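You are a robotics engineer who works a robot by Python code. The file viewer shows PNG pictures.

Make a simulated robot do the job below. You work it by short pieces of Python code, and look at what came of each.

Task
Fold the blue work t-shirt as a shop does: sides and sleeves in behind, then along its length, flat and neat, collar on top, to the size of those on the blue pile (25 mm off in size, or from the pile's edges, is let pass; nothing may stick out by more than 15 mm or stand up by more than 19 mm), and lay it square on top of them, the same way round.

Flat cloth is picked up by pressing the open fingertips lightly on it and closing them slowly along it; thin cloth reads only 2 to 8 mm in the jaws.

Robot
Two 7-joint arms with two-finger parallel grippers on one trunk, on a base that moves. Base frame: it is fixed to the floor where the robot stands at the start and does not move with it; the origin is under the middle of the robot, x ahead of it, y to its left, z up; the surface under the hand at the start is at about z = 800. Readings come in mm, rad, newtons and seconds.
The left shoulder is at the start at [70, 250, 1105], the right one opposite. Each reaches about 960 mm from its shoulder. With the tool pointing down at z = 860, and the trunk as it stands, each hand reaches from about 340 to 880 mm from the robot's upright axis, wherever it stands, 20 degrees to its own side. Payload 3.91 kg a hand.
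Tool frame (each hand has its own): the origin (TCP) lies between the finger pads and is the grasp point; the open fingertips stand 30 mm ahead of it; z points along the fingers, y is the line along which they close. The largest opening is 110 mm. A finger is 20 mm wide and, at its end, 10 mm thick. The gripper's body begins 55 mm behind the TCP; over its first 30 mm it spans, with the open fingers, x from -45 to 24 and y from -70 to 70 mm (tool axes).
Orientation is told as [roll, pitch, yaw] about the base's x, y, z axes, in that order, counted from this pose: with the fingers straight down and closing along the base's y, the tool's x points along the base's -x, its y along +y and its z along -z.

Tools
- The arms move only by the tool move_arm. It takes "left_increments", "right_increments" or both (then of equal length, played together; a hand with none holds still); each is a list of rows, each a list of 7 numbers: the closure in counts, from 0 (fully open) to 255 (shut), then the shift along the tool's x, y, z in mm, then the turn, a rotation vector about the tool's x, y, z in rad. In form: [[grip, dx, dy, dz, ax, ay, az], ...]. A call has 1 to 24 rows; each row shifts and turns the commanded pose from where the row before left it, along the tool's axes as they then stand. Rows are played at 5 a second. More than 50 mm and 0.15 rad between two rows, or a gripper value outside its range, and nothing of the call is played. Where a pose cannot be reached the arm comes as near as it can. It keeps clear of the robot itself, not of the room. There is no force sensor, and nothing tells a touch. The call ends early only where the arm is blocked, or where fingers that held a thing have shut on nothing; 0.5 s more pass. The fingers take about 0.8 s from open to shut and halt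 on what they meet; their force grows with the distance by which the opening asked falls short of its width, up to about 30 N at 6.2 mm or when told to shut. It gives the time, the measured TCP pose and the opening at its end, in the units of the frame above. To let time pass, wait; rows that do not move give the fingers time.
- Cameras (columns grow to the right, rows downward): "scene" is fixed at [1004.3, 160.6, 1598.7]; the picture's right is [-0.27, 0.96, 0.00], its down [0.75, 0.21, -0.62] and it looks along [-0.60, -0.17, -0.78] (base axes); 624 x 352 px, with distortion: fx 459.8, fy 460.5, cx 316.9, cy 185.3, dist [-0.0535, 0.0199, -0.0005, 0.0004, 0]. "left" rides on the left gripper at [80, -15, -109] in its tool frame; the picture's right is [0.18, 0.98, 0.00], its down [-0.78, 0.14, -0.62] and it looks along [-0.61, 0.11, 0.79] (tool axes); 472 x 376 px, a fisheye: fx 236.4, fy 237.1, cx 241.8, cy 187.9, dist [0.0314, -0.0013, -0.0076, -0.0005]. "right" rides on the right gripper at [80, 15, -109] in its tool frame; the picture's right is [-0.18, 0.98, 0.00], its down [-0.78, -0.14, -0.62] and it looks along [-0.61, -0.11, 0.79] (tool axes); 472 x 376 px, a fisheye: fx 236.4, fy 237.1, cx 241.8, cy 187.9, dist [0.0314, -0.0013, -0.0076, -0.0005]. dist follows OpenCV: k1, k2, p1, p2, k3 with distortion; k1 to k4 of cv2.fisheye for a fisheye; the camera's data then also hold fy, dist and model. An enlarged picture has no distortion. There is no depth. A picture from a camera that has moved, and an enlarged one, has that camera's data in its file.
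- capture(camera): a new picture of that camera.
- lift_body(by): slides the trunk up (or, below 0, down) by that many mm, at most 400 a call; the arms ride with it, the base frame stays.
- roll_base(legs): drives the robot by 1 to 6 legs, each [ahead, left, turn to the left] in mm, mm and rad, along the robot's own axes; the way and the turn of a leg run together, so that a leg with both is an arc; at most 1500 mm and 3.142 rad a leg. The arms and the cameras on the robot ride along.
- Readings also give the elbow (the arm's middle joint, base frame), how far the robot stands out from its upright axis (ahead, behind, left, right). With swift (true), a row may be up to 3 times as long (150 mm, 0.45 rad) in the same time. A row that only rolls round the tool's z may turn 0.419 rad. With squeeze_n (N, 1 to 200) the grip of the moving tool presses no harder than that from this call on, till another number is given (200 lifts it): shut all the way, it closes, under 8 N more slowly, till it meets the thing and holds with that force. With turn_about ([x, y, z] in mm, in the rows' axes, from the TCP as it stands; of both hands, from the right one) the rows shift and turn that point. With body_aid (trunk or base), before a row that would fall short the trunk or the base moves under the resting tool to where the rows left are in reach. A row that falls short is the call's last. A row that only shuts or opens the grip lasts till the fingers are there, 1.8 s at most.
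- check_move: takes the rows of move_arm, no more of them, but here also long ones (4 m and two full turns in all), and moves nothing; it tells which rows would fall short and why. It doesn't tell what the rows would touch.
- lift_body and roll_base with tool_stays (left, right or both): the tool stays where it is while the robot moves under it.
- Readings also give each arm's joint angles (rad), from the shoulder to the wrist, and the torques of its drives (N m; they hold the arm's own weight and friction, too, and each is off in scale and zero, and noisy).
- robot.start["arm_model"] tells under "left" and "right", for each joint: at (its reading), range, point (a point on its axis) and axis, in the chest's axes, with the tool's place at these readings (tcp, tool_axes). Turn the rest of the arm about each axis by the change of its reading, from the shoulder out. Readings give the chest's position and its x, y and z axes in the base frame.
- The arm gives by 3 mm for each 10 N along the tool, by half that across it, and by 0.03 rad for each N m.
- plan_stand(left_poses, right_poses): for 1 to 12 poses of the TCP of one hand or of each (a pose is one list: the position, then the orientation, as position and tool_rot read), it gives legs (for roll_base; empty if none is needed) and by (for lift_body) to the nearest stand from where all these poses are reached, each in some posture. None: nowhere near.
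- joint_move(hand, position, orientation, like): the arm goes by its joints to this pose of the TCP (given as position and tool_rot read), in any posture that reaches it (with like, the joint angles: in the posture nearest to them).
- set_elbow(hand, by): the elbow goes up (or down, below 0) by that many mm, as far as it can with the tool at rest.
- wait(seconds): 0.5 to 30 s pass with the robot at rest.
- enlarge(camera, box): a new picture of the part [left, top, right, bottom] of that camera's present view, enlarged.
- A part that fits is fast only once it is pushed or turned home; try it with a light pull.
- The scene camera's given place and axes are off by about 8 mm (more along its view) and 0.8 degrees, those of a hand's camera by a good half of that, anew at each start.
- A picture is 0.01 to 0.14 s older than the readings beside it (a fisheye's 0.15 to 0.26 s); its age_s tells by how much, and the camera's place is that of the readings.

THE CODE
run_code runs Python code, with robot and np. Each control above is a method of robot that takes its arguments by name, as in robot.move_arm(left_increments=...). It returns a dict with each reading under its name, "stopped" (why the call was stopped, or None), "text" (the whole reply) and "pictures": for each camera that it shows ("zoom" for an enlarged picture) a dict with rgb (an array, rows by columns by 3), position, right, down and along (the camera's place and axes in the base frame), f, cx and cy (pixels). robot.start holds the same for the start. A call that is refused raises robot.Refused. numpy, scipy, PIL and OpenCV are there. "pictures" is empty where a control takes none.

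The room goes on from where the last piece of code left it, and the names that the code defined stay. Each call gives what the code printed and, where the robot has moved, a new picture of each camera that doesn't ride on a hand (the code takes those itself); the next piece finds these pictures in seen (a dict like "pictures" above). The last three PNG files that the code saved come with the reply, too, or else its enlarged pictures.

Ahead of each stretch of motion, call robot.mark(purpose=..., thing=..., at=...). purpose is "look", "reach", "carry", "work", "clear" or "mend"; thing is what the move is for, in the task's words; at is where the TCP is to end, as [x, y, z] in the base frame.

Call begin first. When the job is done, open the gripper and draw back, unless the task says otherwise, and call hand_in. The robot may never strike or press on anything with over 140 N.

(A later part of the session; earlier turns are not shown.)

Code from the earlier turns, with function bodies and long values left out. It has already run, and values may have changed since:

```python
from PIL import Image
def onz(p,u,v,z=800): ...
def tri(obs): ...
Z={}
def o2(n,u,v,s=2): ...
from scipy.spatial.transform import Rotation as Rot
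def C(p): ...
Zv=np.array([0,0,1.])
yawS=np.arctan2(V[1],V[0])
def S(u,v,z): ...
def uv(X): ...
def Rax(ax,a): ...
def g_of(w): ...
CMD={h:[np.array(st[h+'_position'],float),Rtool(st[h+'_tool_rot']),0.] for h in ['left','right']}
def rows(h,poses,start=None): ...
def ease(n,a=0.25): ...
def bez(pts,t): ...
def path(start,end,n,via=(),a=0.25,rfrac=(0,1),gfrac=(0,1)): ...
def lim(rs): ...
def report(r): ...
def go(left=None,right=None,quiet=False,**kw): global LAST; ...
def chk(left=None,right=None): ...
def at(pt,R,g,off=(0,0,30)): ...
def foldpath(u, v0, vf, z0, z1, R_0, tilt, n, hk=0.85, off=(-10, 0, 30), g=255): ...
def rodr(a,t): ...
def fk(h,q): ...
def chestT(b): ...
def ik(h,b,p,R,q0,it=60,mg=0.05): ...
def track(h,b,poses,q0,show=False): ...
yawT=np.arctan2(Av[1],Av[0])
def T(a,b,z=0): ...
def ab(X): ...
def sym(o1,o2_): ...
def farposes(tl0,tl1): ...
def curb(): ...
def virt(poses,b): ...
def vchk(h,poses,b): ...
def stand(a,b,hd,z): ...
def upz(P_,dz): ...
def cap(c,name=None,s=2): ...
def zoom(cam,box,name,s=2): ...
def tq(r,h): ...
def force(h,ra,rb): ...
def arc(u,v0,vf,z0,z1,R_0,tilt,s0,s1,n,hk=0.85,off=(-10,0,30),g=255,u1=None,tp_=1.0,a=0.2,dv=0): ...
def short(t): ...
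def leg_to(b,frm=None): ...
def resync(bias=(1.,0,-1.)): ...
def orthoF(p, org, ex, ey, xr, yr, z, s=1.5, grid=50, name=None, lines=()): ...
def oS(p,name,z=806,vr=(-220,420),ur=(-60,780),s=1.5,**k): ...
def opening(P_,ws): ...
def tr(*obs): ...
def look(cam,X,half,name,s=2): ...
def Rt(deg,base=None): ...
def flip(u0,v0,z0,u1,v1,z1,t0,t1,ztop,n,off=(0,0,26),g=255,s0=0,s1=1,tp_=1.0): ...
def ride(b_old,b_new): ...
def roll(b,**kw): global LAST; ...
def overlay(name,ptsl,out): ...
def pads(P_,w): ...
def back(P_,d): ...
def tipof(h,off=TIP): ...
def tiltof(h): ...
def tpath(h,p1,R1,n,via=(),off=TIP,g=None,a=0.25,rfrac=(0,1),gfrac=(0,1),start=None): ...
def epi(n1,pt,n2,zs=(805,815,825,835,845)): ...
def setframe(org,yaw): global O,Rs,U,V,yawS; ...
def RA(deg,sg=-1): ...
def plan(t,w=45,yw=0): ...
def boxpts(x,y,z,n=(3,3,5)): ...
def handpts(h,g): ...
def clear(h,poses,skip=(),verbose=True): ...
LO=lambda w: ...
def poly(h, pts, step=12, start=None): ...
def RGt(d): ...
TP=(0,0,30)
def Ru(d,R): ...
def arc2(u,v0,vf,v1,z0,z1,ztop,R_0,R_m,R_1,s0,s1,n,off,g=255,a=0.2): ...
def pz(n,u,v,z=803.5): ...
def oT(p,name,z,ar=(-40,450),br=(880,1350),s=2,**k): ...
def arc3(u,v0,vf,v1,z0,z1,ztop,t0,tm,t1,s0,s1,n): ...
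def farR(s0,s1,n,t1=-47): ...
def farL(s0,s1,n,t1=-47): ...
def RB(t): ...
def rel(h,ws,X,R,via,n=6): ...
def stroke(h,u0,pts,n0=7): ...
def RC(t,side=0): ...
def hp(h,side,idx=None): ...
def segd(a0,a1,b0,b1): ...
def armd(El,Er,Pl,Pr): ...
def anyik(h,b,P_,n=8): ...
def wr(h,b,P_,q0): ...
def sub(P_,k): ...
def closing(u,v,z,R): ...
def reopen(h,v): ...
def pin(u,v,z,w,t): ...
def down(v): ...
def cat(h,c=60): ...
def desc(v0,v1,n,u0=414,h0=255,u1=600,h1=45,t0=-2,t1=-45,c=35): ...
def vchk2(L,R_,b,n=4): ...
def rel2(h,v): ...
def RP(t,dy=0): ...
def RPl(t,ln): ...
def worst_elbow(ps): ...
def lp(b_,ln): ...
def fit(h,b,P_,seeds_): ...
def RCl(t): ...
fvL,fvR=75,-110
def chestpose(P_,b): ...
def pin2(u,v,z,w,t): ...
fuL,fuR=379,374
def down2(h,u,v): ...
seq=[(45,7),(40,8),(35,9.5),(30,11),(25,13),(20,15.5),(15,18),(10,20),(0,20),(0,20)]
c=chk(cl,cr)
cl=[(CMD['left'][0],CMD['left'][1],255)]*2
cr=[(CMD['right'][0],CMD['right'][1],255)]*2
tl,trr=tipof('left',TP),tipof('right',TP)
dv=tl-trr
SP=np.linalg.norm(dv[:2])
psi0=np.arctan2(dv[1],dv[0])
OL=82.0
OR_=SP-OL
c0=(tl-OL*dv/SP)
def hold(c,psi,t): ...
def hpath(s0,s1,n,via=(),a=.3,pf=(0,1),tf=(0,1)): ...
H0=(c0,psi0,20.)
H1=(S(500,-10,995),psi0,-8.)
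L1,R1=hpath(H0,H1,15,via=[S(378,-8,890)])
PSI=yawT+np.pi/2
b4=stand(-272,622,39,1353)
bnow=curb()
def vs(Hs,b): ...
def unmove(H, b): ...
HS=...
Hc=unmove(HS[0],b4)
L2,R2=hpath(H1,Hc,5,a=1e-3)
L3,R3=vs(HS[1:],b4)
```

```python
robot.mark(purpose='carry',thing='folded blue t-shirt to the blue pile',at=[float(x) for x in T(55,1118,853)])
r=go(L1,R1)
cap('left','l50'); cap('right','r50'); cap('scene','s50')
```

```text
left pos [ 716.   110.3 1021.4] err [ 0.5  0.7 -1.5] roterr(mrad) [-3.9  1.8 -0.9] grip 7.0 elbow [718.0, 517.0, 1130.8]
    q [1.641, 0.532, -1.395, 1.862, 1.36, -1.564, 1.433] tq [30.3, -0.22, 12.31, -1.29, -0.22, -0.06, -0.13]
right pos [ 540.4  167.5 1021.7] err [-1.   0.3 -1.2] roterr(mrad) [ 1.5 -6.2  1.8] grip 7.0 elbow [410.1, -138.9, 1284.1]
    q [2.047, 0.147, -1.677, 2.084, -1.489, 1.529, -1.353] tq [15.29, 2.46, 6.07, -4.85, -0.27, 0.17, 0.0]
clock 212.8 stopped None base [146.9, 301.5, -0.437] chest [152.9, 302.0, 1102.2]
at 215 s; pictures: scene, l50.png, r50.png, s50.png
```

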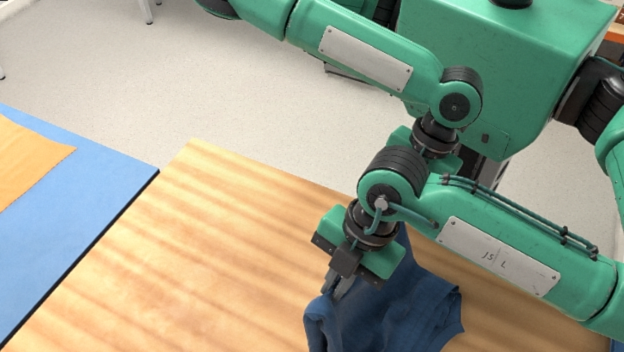

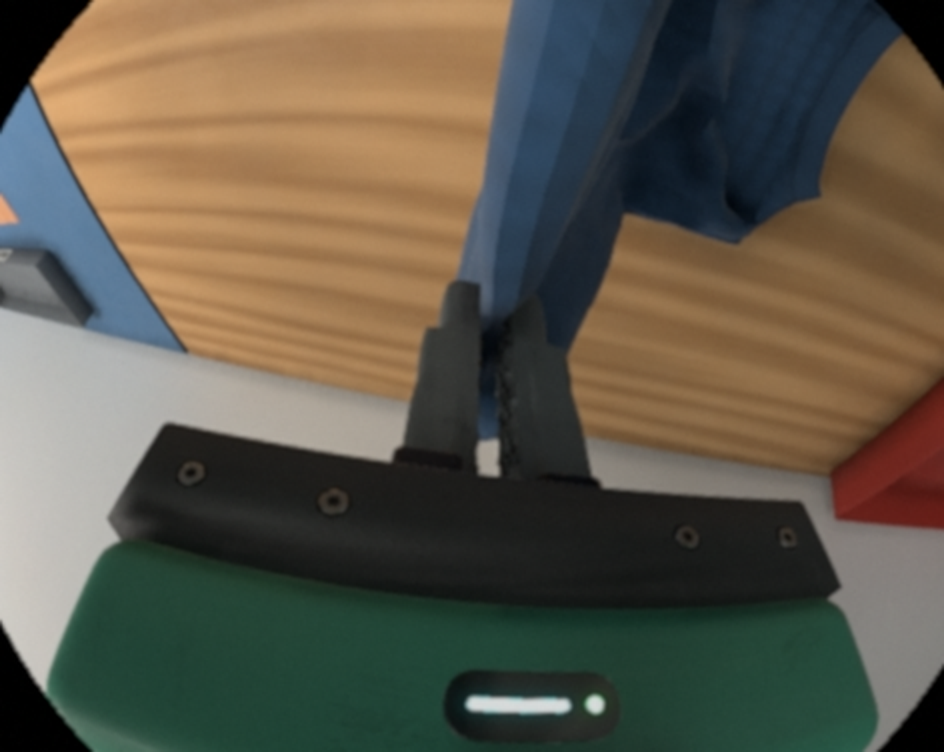

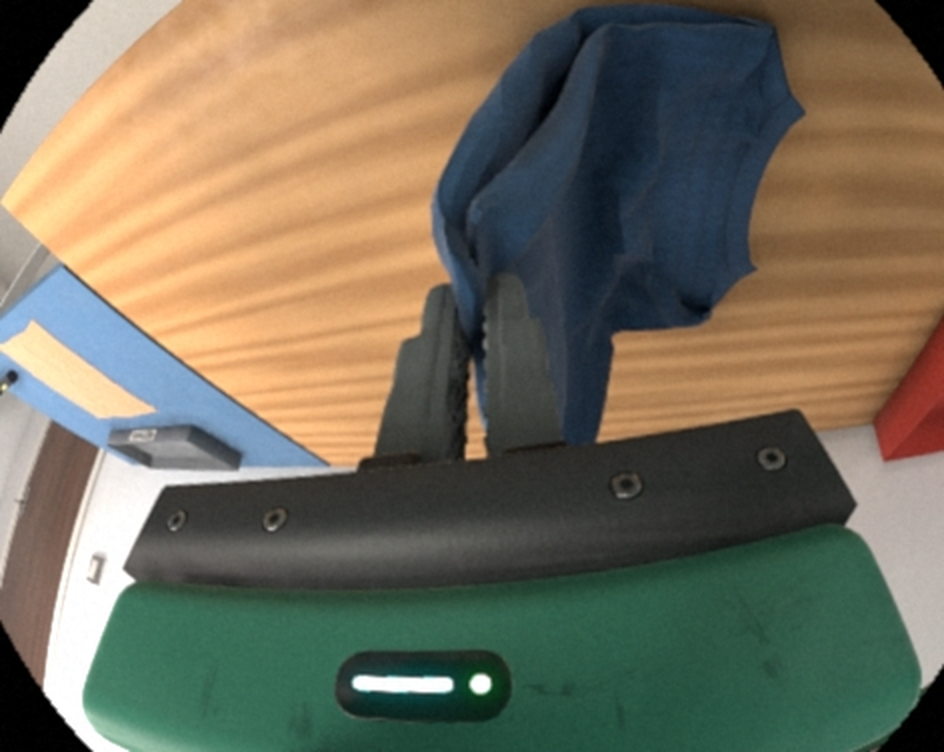

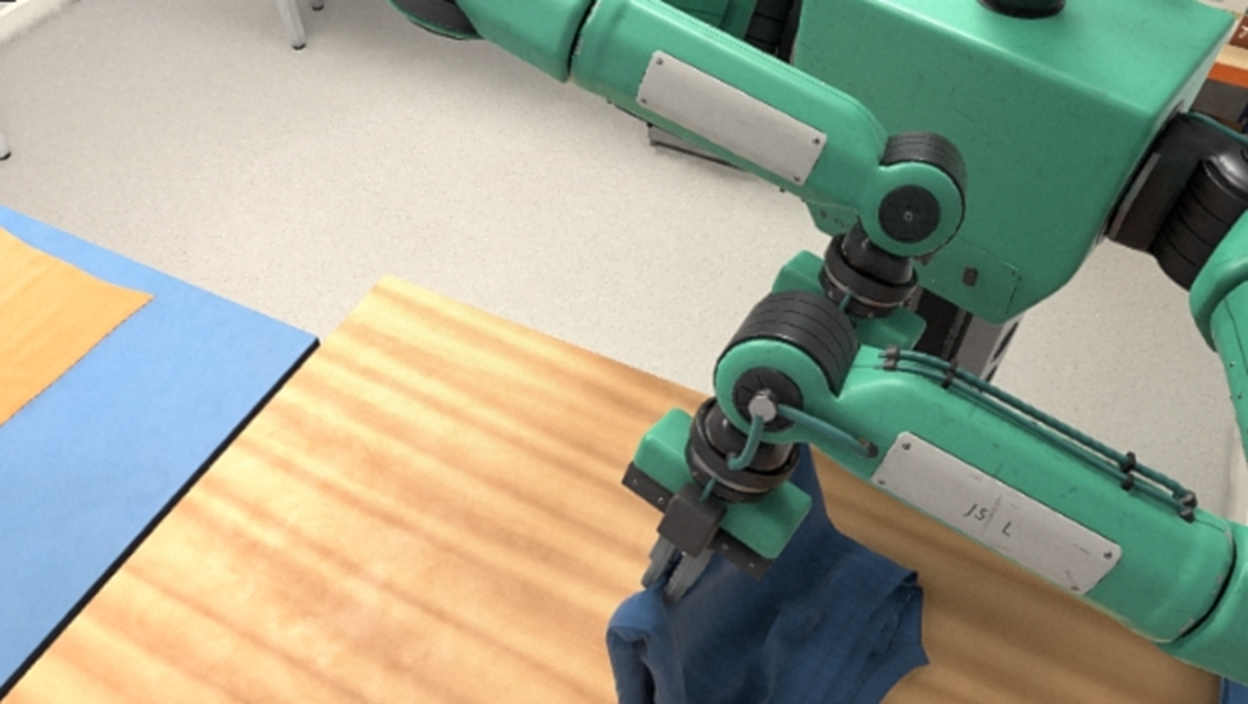

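```python
r=robot.lift_body(by=210); LAST=r
for h in CMD: CMD[h][0]=CMD[h][0]+np.array([0,0,210.])
report(r); print(r['stands out'])
cap('left','l51'); cap('right','r51'); cap('scene','s51')
```

```text
left pos [ 716.7  110.1 1230.6] err [ 1.2  0.5 -2.3] roterr(mrad) [-4.2  3.9 -1.2] grip 7.0 elbow [718.0, 517.1, 1341.1]
    q [1.642, 0.532, -1.4, 1.864, 1.36, -1.56, 1.435] tq [31.26, 0.18, 12.87, -1.11, -0.15, -0.1, -0.1]
right pos [ 541.1  167.5 1230.8] err [-0.3  0.3 -2.1] roterr(mrad) [ 2.1 -4.3  1.8] grip 7.0 elbow [410.0, -139.0, 1493.8]
    q [2.049, 0.147, -1.681, 2.087, -1.491, 1.525, -1.349] tq [15.36, 2.61, 6.51, -4.32, -0.17, 0.27, 0.1]
clock 221.1 stopped None base [146.9, 301.5, -0.437] chest [154.1, 301.9, 1312.4]
[620.0, 290.0, 510.0, 360.0]
at 222 s; pictures: scene, l51.png, r51.png, s51.png
```

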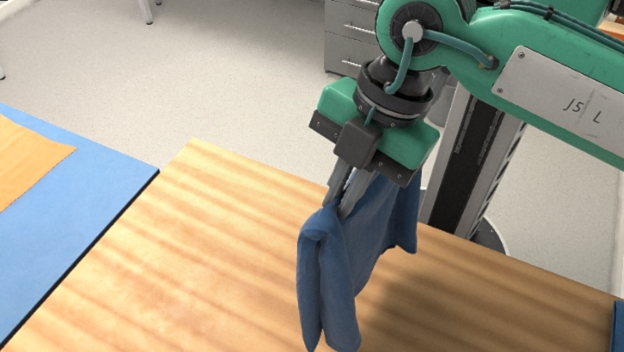

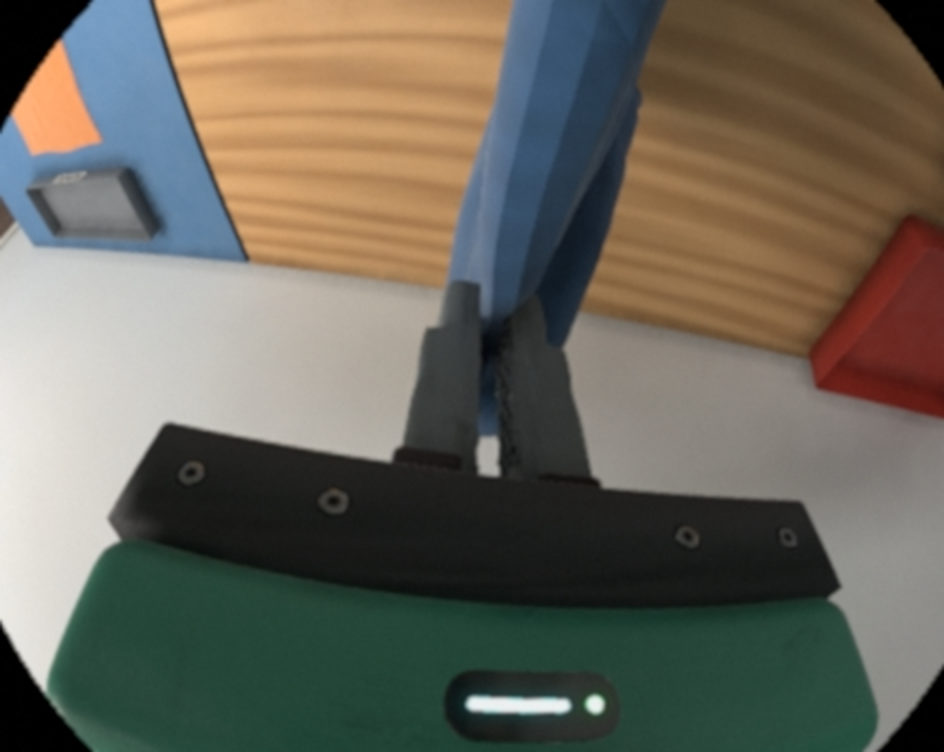

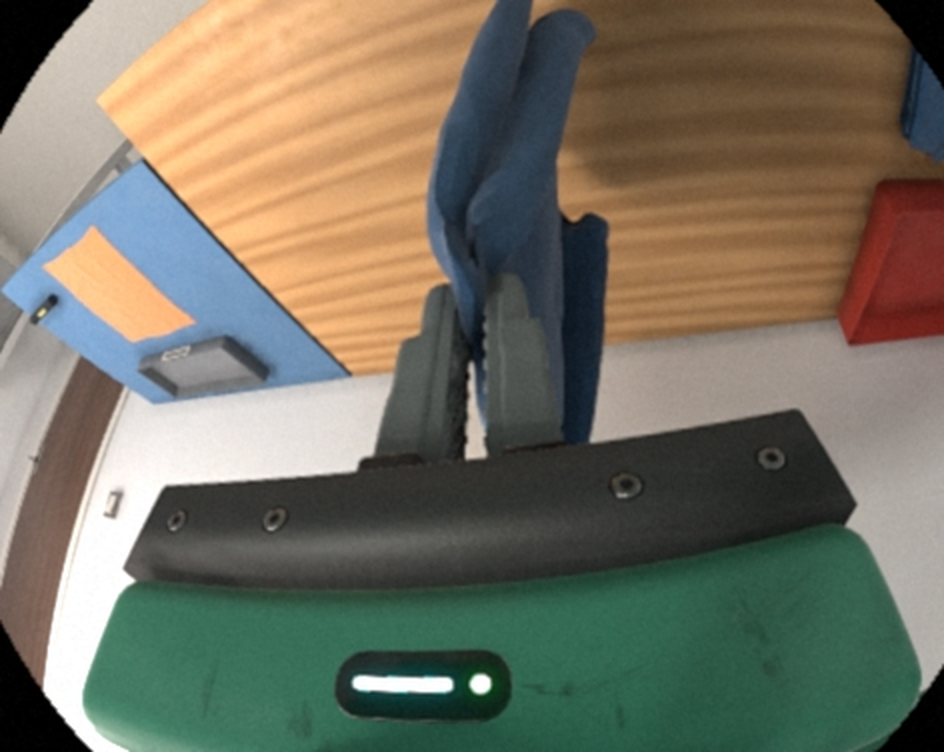

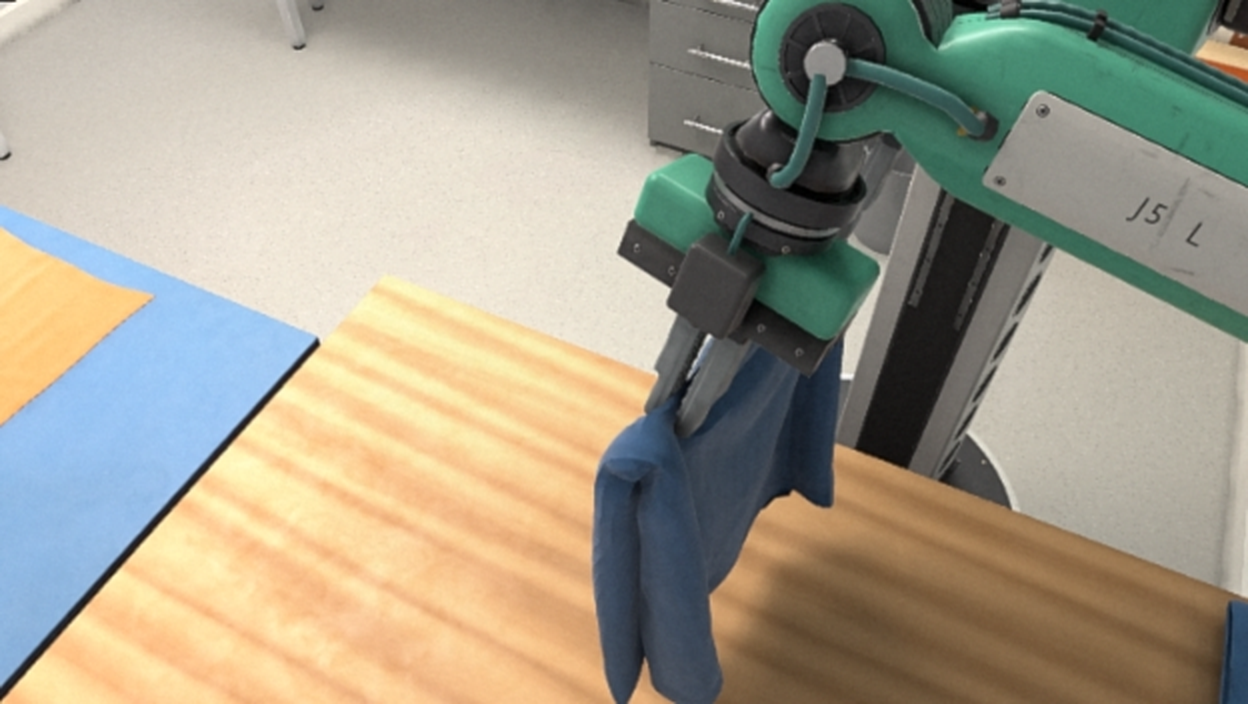

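```python
print(robot.capture(camera='left').keys())
qL=np.array(LAST['left_joint angles']); qR=np.array(LAST['right_joint angles'])
H1u=(H1[0]+210*Zv,H1[1],H1[2])
def moved(H,b):
    c=curb(); M=Rax(Zv,b[2]-c[2]); return (M@(H[0]-np.array([c[0],c[1],c[3]]))+np.array([b[0],b[1],b[3]]),H[1]+b[2]-c[2],H[2])
HS=[(T(a_,1118,z),PSI,-t) for a_,z,t in [(375,1190,30),(368,1130,32),(280,1092,36),(200,1015,42),(125,938,48),(55,853,55),(10,865,52),(0,930,40)]]
cz=curb()[3]
for st in [(-272,622,39),(-262,585,39),(-250,570,36),(-250,590,43),(-240,560,40),(-230,570,44),(-220,545,40)]:
    b=stand(*st,cz); Hm=moved(H1u,b)
    La,Ra=hpath(Hm,HS[0],6,a=1e-3); La=[hold(*Hm)[0]]+La+[hold(*H)[0] for H in HS[1:]]; Ra=[hold(*Hm)[1]]+Ra+[hold(*H)[1] for H in HS[1:]]
    w,q,E=track('left',b,La,qL)
    t=robot.check_move(left_increments=rows('left',virt(La,b)),right_increments=rows('right',virt(Ra,b)))['text']
    print(st,ab(Hm[0]).round(),[int(worst_elbow(e)) for e in E],t[:150])
```

```text
dict_keys(['stopped', 'text', 'taken', 'pictures'])
(-272, 622, 39) [  32. 1054. 1205.] [1227, 1218, 1205, 1187, 1164, 1132, 1081, 1103, 1182, 1216, 1228, 1228, 1235, 1239] every row is in reach
(-262, 585, 39) [  42. 1017. 1205.] [1190, 1182, 1170, 1155, 1133, 1102, 1051, 1073, 1152, 1184, 1195, 1194, 1200, 1202] every row is in reach
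(-250, 570, 36) [  77.  985. 1205.] [1177, 1170, 1161, 1149, 1132, 1109, 1074, 1091, 1156, 1182, 1190, 1189, 1193, 1193] every row is in reach
(-250, 590, 43) [  23. 1042. 1205.] [1190, 1182, 1171, 1154, 1131, 1097, 1038, 1063, 1145, 1178, 1189, 1188, 1194, 1197] every row is in reach
(-240, 560, 40) [  57.  997. 1205.] [1164, 1157, 1147, 1134, 1115, 1087, 1042, 1063, 1135, 1162, 1170, 1169, 1174, 1173] every row is in reach
(-230, 570, 44) [  36. 1027. 1205.] [1169, 1162, 1152, 1137, 1116, 1086, 1034, 1056, 1132, 1160, 1169, 1168, 1173, 1173] every row is in reach
(-220, 545, 40) [  77.  982. 1205.] [1149, 1143, 1135, 1123, 1108, 1085, 1049, 1066, 1129, 1152, 1158, 1156, 1159, 1157] every row is in reach
at 222 s; pictures: scene
```

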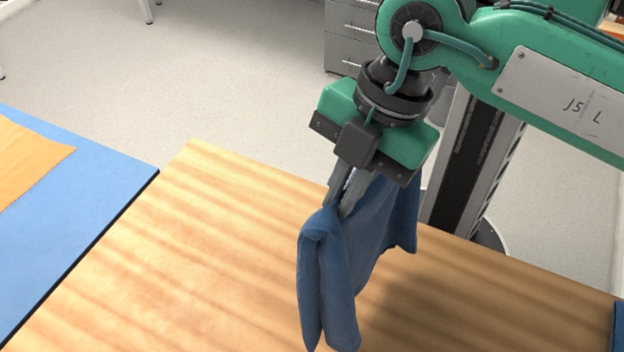

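```python
b4=stand(-257,590,40.5,cz)
Hm=moved(H1u,b4)
robot.mark(purpose='carry',thing='folded blue t-shirt to the blue pile',at=[float(x) for x in T(55,1118,853)])
r=roll(b4); print(r['stands out'],ab(r['left_elbow']))
cap('left','l52'); cap('right','r52');
```

```text
left pos [ 583.9  708.8 1231.2] err [-1.3 -0.8 -1.7] roterr(mrad) [-5.2 -3.6 11.4] grip 6.8 elbow [215.0, 880.9, 1341.1]
    q [1.642, 0.534, -1.398, 1.864, 1.361, -1.562, 1.44] tq [29.84, -0.51, 12.68, -1.56, -0.21, -0.1, -0.12]
right pos [ 458.4  573.5 1231.1] err [-0.6 -3.  -1.8] roterr(mrad) [ 5.  -2.6  7.2] grip 7.0 elbow [680.8, 325.9, 1494.9]
    q [2.051, 0.145, -1.681, 2.086, -1.489, 1.525, -1.349] tq [14.82, 2.28, 5.9, -4.37, -0.24, 0.14, 0.05]
clock 225.6 stopped None base [169.5, 276.8, 0.694] chest [174.0, 278.5, 1312.5]
stand [-257.3  595.4] 39.76327098207913
[620.0, 290.0, 510.0, 360.0] [-316.8 1198.2 1341.1]
at 227 s; pictures: scene, l52.png, r52.png
```

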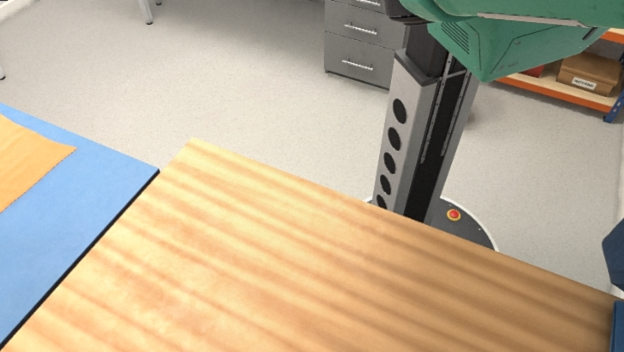

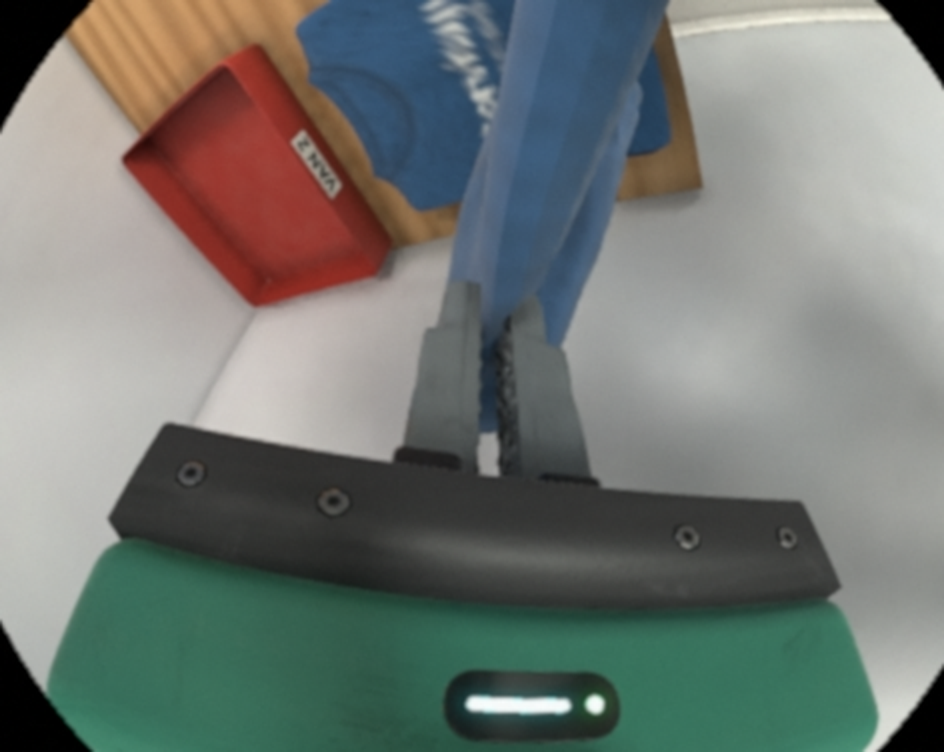

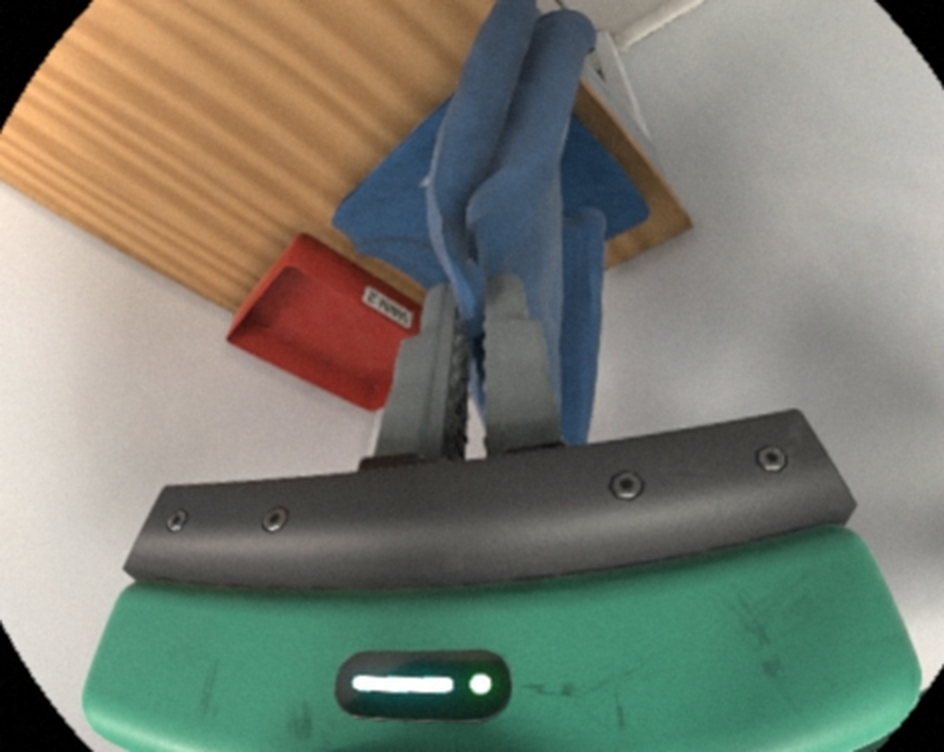

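```python
LAST=robot.wait(seconds=0.5); report(LAST)
cap('left','l53'); cap('right','r53')
a_=oT(Z['l53'],None,828,ar=(-40,480),br=(900,1360),s=1.6); b_=oT(Z['r53'],None,828,ar=(-40,480),br=(900,1360),s=1.6)
Image.fromarray(np.hstack([np.array(a_),np.array(b_)])).save('o53.png')
look('left',T(330,1120,830),85,'zl15'); look('left',T(60,1200,830),70,'zl16')
```

```text
left pos [ 583.8  708.6 1231.3] err [-1.4 -1.  -1.6] roterr(mrad) [-5.2 -3.6 11.4] grip 6.8 elbow [215.0, 880.9, 1341.1]
    q [1.642, 0.534, -1.398, 1.866, 1.361, -1.562, 1.44] tq [30.27, -0.29, 12.31, -1.31, -0.19, -0.09, -0.09]
right pos [ 458.4  573.3 1231.1] err [-0.6 -3.2 -1.8] roterr(mrad) [ 3.5 -1.3  6.2] grip 7.0 elbow [680.8, 325.9, 1494.9]
    q [2.051, 0.145, -1.681, 2.086, -1.489, 1.525, -1.347] tq [15.44, 1.9, 6.41, -4.35, -0.3, 0.13, 0.04]
clock 227.8 stopped None base [169.5, 276.7, 0.694] chest [173.9, 278.3, 1312.5]
at 228 s; pictures: scene, o53.png, zl15.png, zl16.png
```

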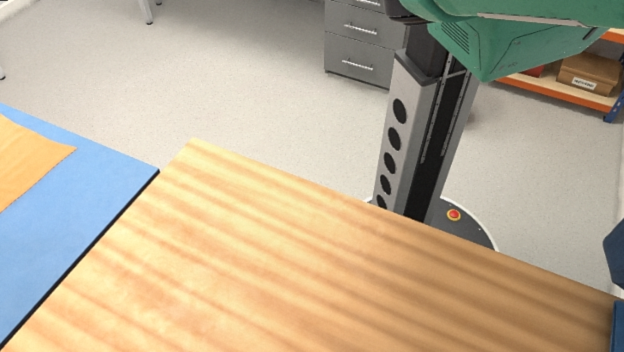

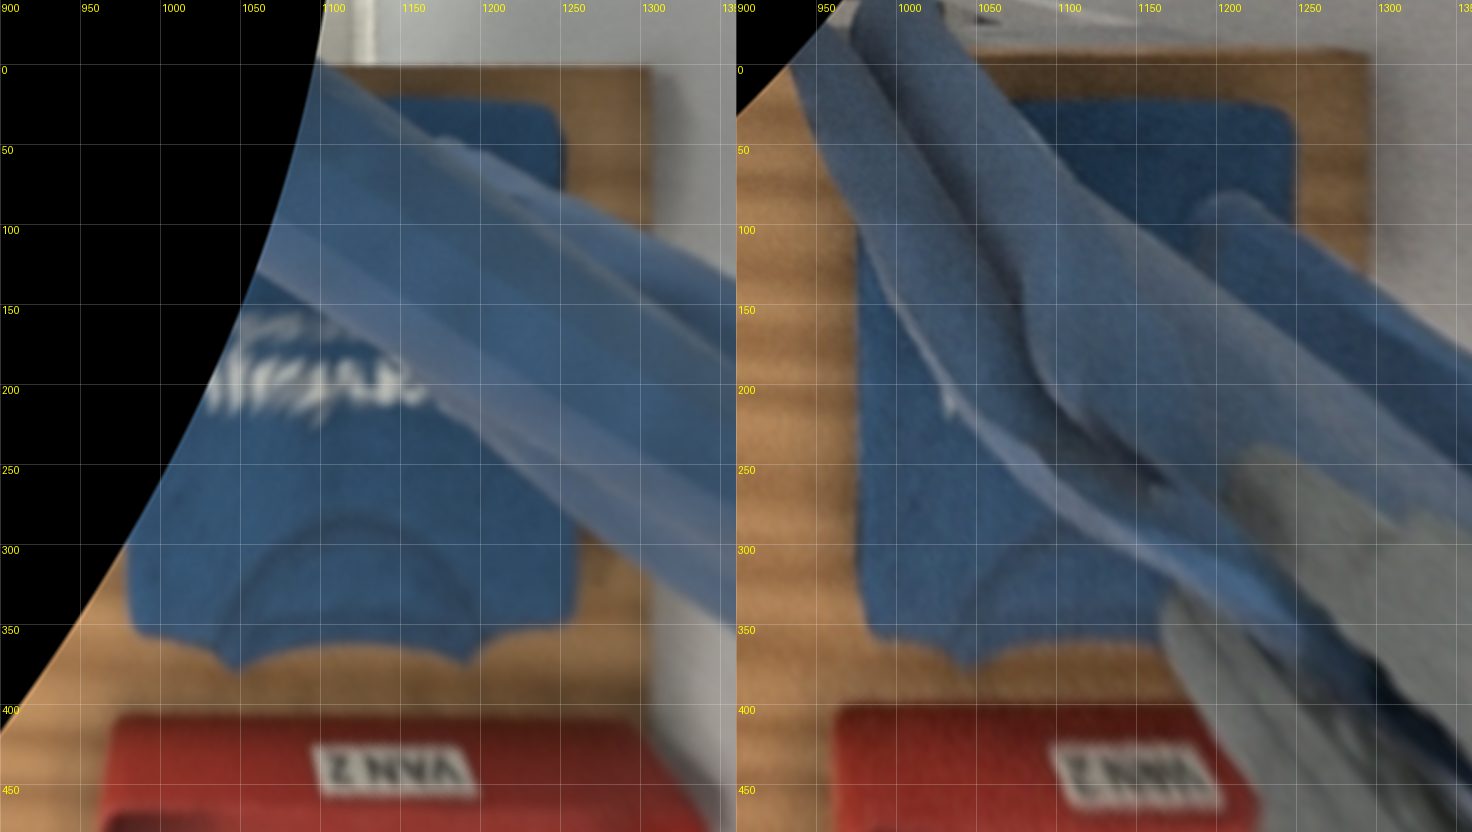

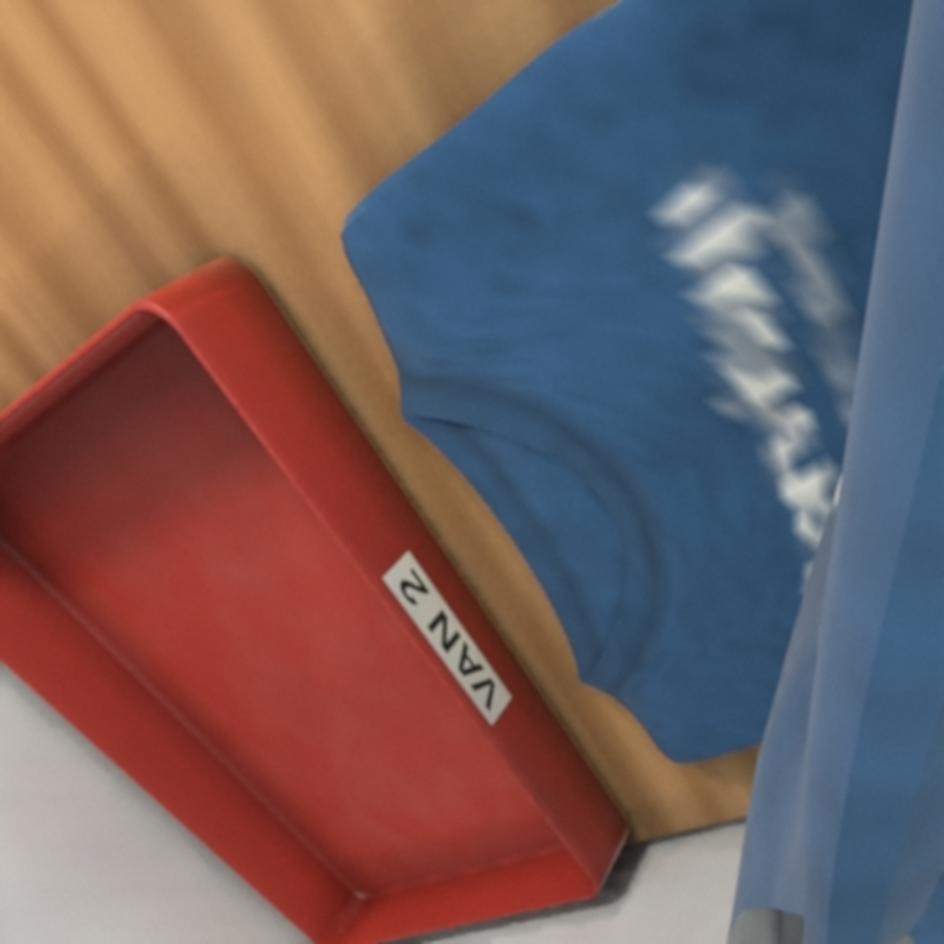

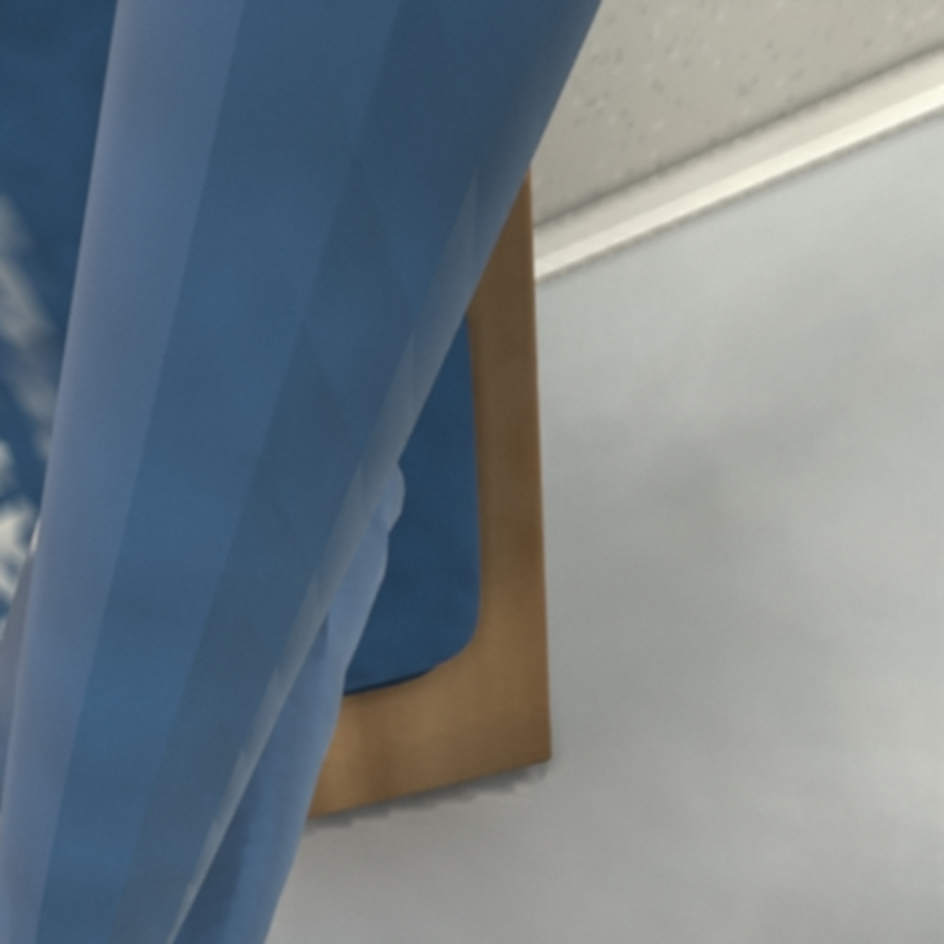

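```python
for h,d in (('left',(-1.4,-2.3,0)),('right',(-0.2,-3.0,0))):
    CMD[h][0]=CMD[h][0]+np.array(d); CMD[h][1]=Rax(Zv,0.008)@CMD[h][1]
tl,trr=tipof('left',TP),tipof('right',TP); dv=tl-trr; print(np.linalg.norm(dv),dv)
Hn=(tl-OL*dv/np.linalg.norm(dv),np.arctan2(dv[1],dv[0]),-8.); print(ab(Hn[0]),np.degrees(Hn[1]))
print([np.round(hold(*Hn)[i][0]-CMD[h][0],1) for i,h in enumerate(['left','right'])],[Rot.from_matrix(hold(*Hn)[i][1]@CMD[h][1].T).magnitude() for i,h in enumerate(['left','right'])])
PSI=yawT+np.pi/2+np.radians(1.0)
def PB(a_): return 1114+(a_-30)*4.5/340
def HP_(a_,z,t,db=0): return (T(a_,PB(a_)+db,z),PSI,-t)
H2=HP_(364,1178,26)
L,R_=hpath(Hn,H2,24,via=[T(250,1100,1210)],a=.45,pf=(0,.85))
print(lim(rows('left',L)),lim(rows('right',R_))); clear('left',L); clear('right',R_); c=chk(L,R_)
if 'every row' in c['text']:
    robot.mark(purpose='carry',thing='folded blue t-shirt to the blue pile',at=[float(x) for x in T(55,1118,853)])
    r=go(L,R_); print(ab(r['left_elbow'])); cap('left','l54'); cap('right','r54')
```

```text
183.1517842484523 [125.1 133.8   0. ]
[  40.7 1028.5 1205. ] 46.93339253680758
[array([-0.,  0.,  0.]), array([-0.2, -0.2,  0. ])] [0.0006161402524675143, 0.0006161402524675143]
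(np.float64(17.9), np.float64(0.047)) (np.float64(24.8), np.float64(0.047))
left clear: {}
right clear: {}
every row is in reach
left pos [ 870.9  759.4 1202.4] err [ 0.4  1.5 -0.9] roterr(mrad) [-1.6 -4.   0.8] grip 6.8 elbow [407.0, 716.1, 1323.9]
    q [1.592, -0.108, -1.396, 0.674, 1.124, -1.216, 1.588] tq [38.89, -0.42, 7.39, 0.33, -0.1, 0.14, -0.14]
right pos [ 841.9  575.9 1202.9] err [-0.1 -0.8 -0.4] roterr(mrad) [ 8.5 -1.4 -1.3] grip 6.8 elbow [768.9, 156.1, 1421.1]
    q [1.925, 0.642, -1.92, 1.702, -1.868, 1.216, -2.775] tq [18.98, -2.05, 7.44, -3.16, -0.49, -0.16, 0.04]
clock 233.8 stopped None base [169.5, 276.7, 0.694] chest [176.6, 277.6, 1312.2]
[ -99.2 1069.1 1323.9]
at 235 s; pictures: scene, l54.png, r54.png
```

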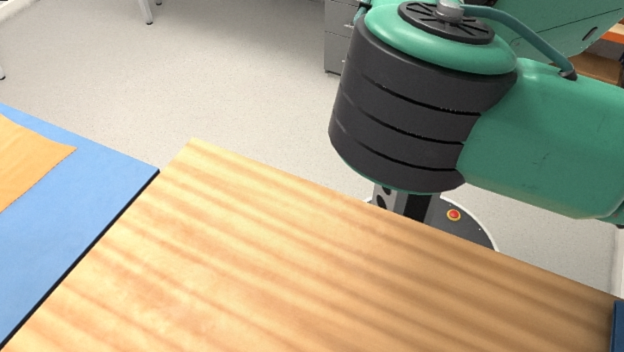

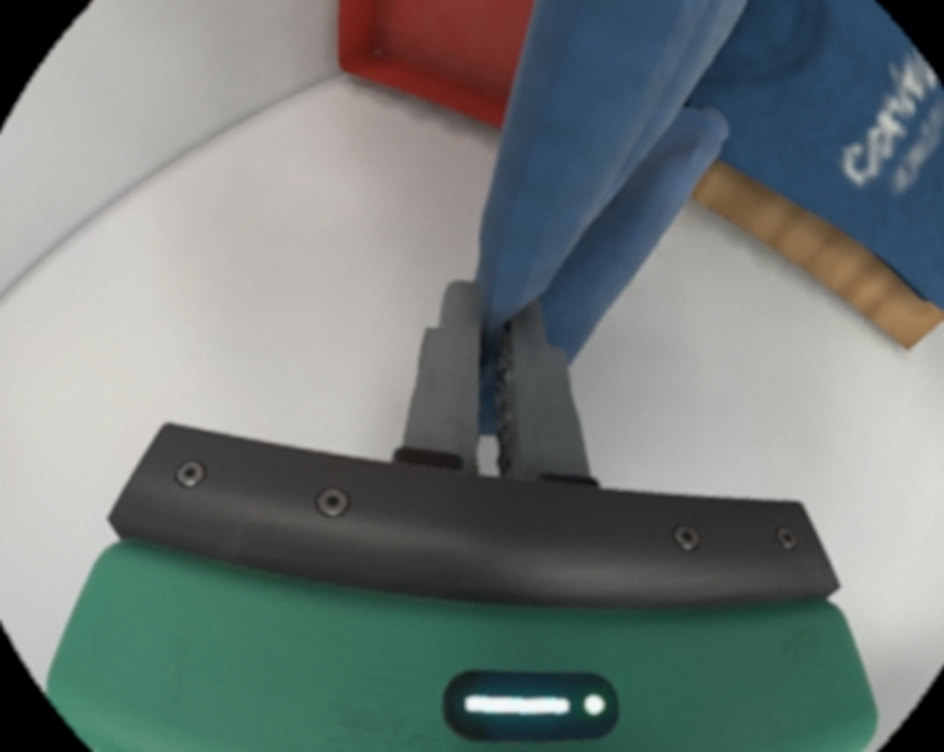

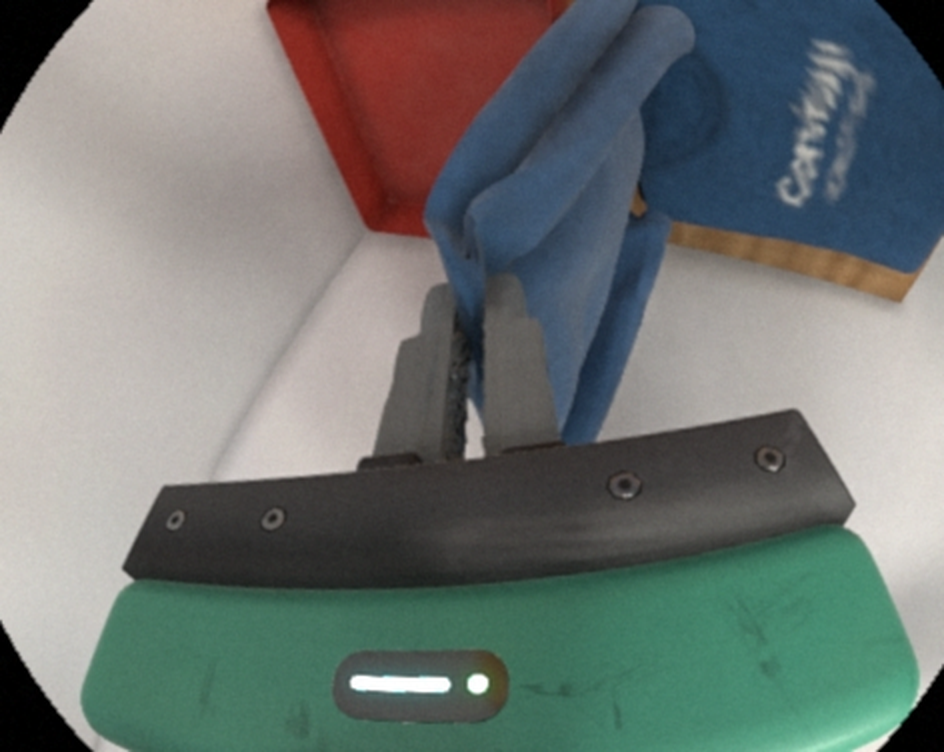

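```python
zoom('left',[300,10,400,110],'zl17'); zoom('right',[270,50,370,150],'zr17'); zoom('right',[260,0,370,70],'zr18');
```

```text
at 235 s; pictures: zl17.png, zr17.png, zr18.png
```

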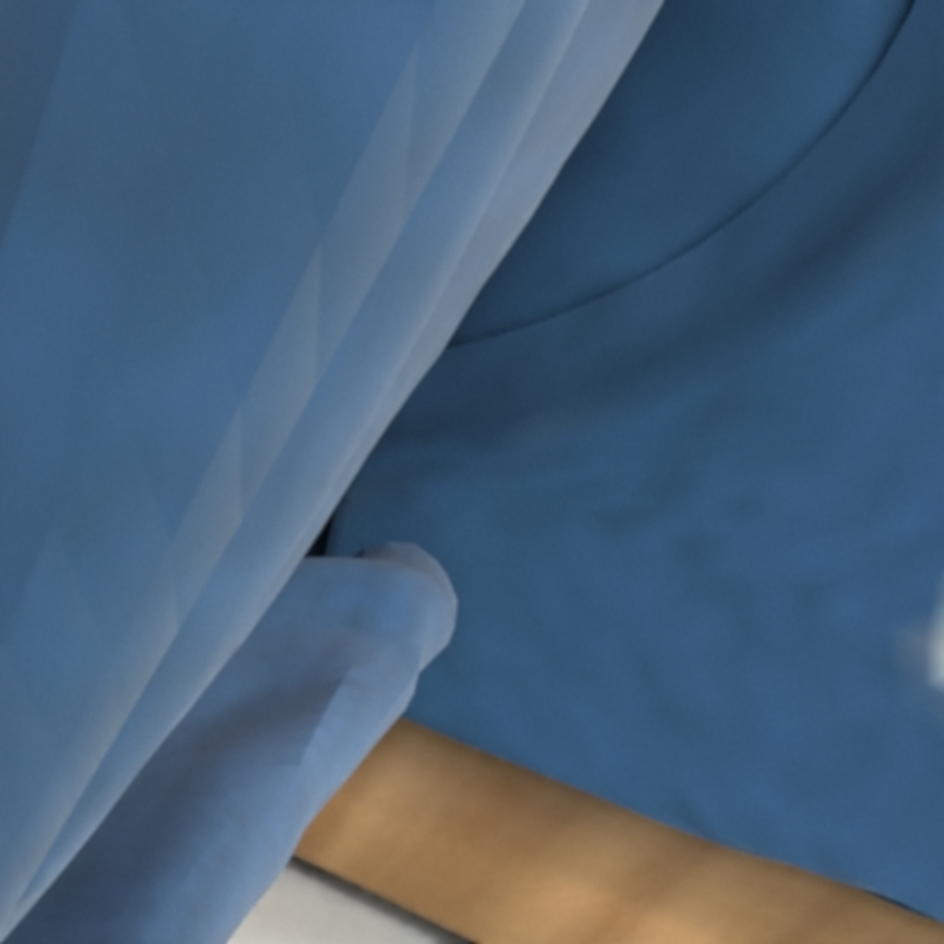

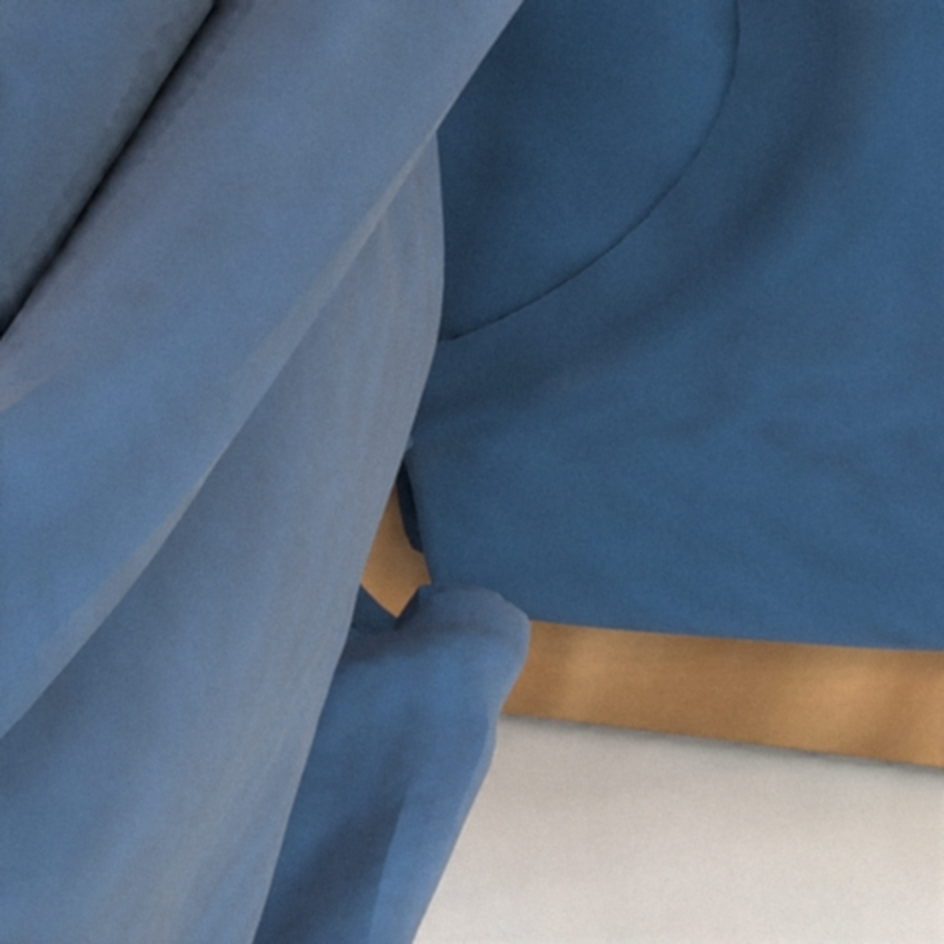

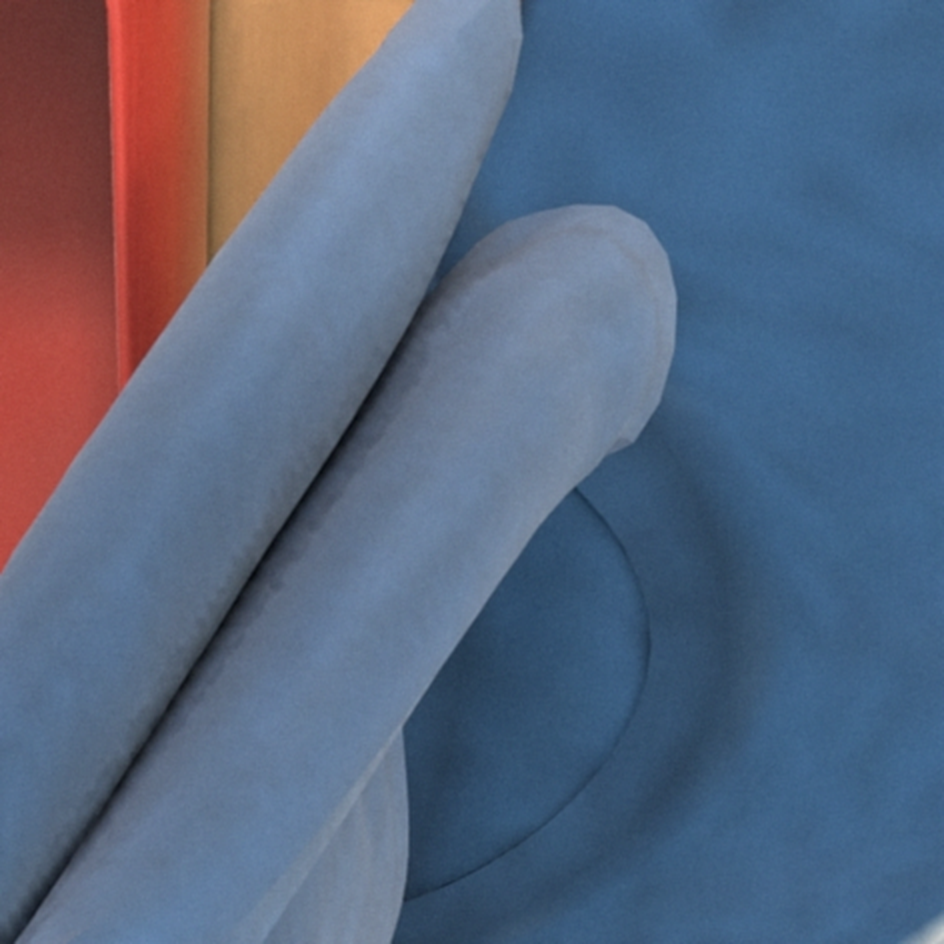

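```python
def pa(n,u,v,z): return ab(onz(C(Z[n]),*o2(n,u,v)[1:],z=z))
def ta(*obs):
    X,e=tri([(C(p),u,v) for p,u,v in obs]); return ab(X),np.round(e,1)
print(ta(o2('zl17',457,600),o2('zr17',529,620)), ta(o2('zl17',415,543),o2('zr17',470,587)))
for z in (880,):
    print('left tube',[pa('zr17',*p,z) for p in [(529,620),(470,587),(420,587),(395,620)]],[pa('zl17',*p,z) for p in [(457,600),(415,543),(360,553)]])
    print('right tube',[pa('zr18',*p,z) for p in [(677,300),(615,206),(530,215),(470,250),(635,440),(522,35),(420,0)]])
    print('hem middle',[pa('zr17',*p,z) for p in [(437,130),(443,280),(410,440)]])
```

```text
(array([ 317.8, 1208.7,  887.7]), array([5.1, 5.1])) (array([ 333.5, 1202.6,  885.2]), array([4.8, 4.8]))
left tube [array([ 323. , 1213.7,  880. ]), array([ 338.6, 1205.7,  880. ]), array([ 350.7, 1207.3,  880. ]), array([ 355.7, 1218.4,  880. ])] [array([ 312.4, 1212.3,  880. ]), array([ 328.7, 1205.1,  880. ]), array([ 339.3, 1211.4,  880. ])]
right tube [array([ 320.3, 1018.9,  880. ]), array([ 334.7, 1004.7,  880. ]), array([ 349.6, 1004.7,  880. ]), array([ 359.7, 1008.8,  880. ]), array([ 322.2, 1040.6,  880. ]), array([355.7, 980.9, 880. ]), array([373.9, 974.7, 880. ])]
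hem middle [array([ 360.9, 1096.7,  880. ]), array([ 355.6, 1127.5,  880. ]), array([ 358. , 1166.2,  880. ])]
at 235 s; pictures: none, as the robot has not moved
```

```python
def hrows(pts):
    Ls=[hold(*HP_(*p)) for p in pts]; return [x[0] for x in Ls],[x[1] for x in Ls]
pts=[(367,1176,26.5),(373,1171,27.5),(380,1163,29),(385,1154,30),(388,1145,31),(389,1136,31.5),(388,1128,32),(383,1123,32),(375,1120.5,32),(364,1119,32),(351,1117,32),(338,1115,32),(327,1113,32),(320,1111.5,32),(317,1111,32)]
L,R_=hrows(pts); clear('left',L); c=chk(L,R_)
if 'every row' in c['text']:
    robot.mark(purpose='carry',thing='lay the folded blue t-shirt on the blue pile',at=[float(x) for x in T(55,1118,853)])
    r=go(L,R_); print(ab(r['left_elbow'])); cap('left','l55'); cap('right','r55'); zoom('right',[230,0,380,150],'zr19')
```

```text
left clear: {}
every row is in reach
left pos [ 821.8  766.8 1133.6] err [ 0.2  0.9 -1.3] roterr(mrad) [-4.2 -5.9  3. ] grip 6.8 elbow [347.0, 792.0, 1277.9]
    q [1.477, 0.133, -1.468, 1.091, 1.009, -1.101, 1.845] tq [37.91, -0.78, 11.54, 0.36, -0.12, 0.09, -0.14]
right pos [ 792.7  584.6 1134. ] err [-0.4 -0.  -0.9] roterr(mrad) [ 3.7  0.8 -1.9] grip 6.8 elbow [771.0, 192.0, 1398.0]
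    q [1.838, 0.565, -1.983, 1.82, -2.098, 1.26, -2.529] tq [18.63, -1.55, 7.0, -2.5, -0.43, 0.12, 0.05]
clock 238.5 stopped None base [169.5, 276.7, 0.694] chest [176.2, 277.8, 1313.0]
[-171.4 1133.5 1277.9]
at 239 s; pictures: scene, l55.png, r55.png, zr19.png
```

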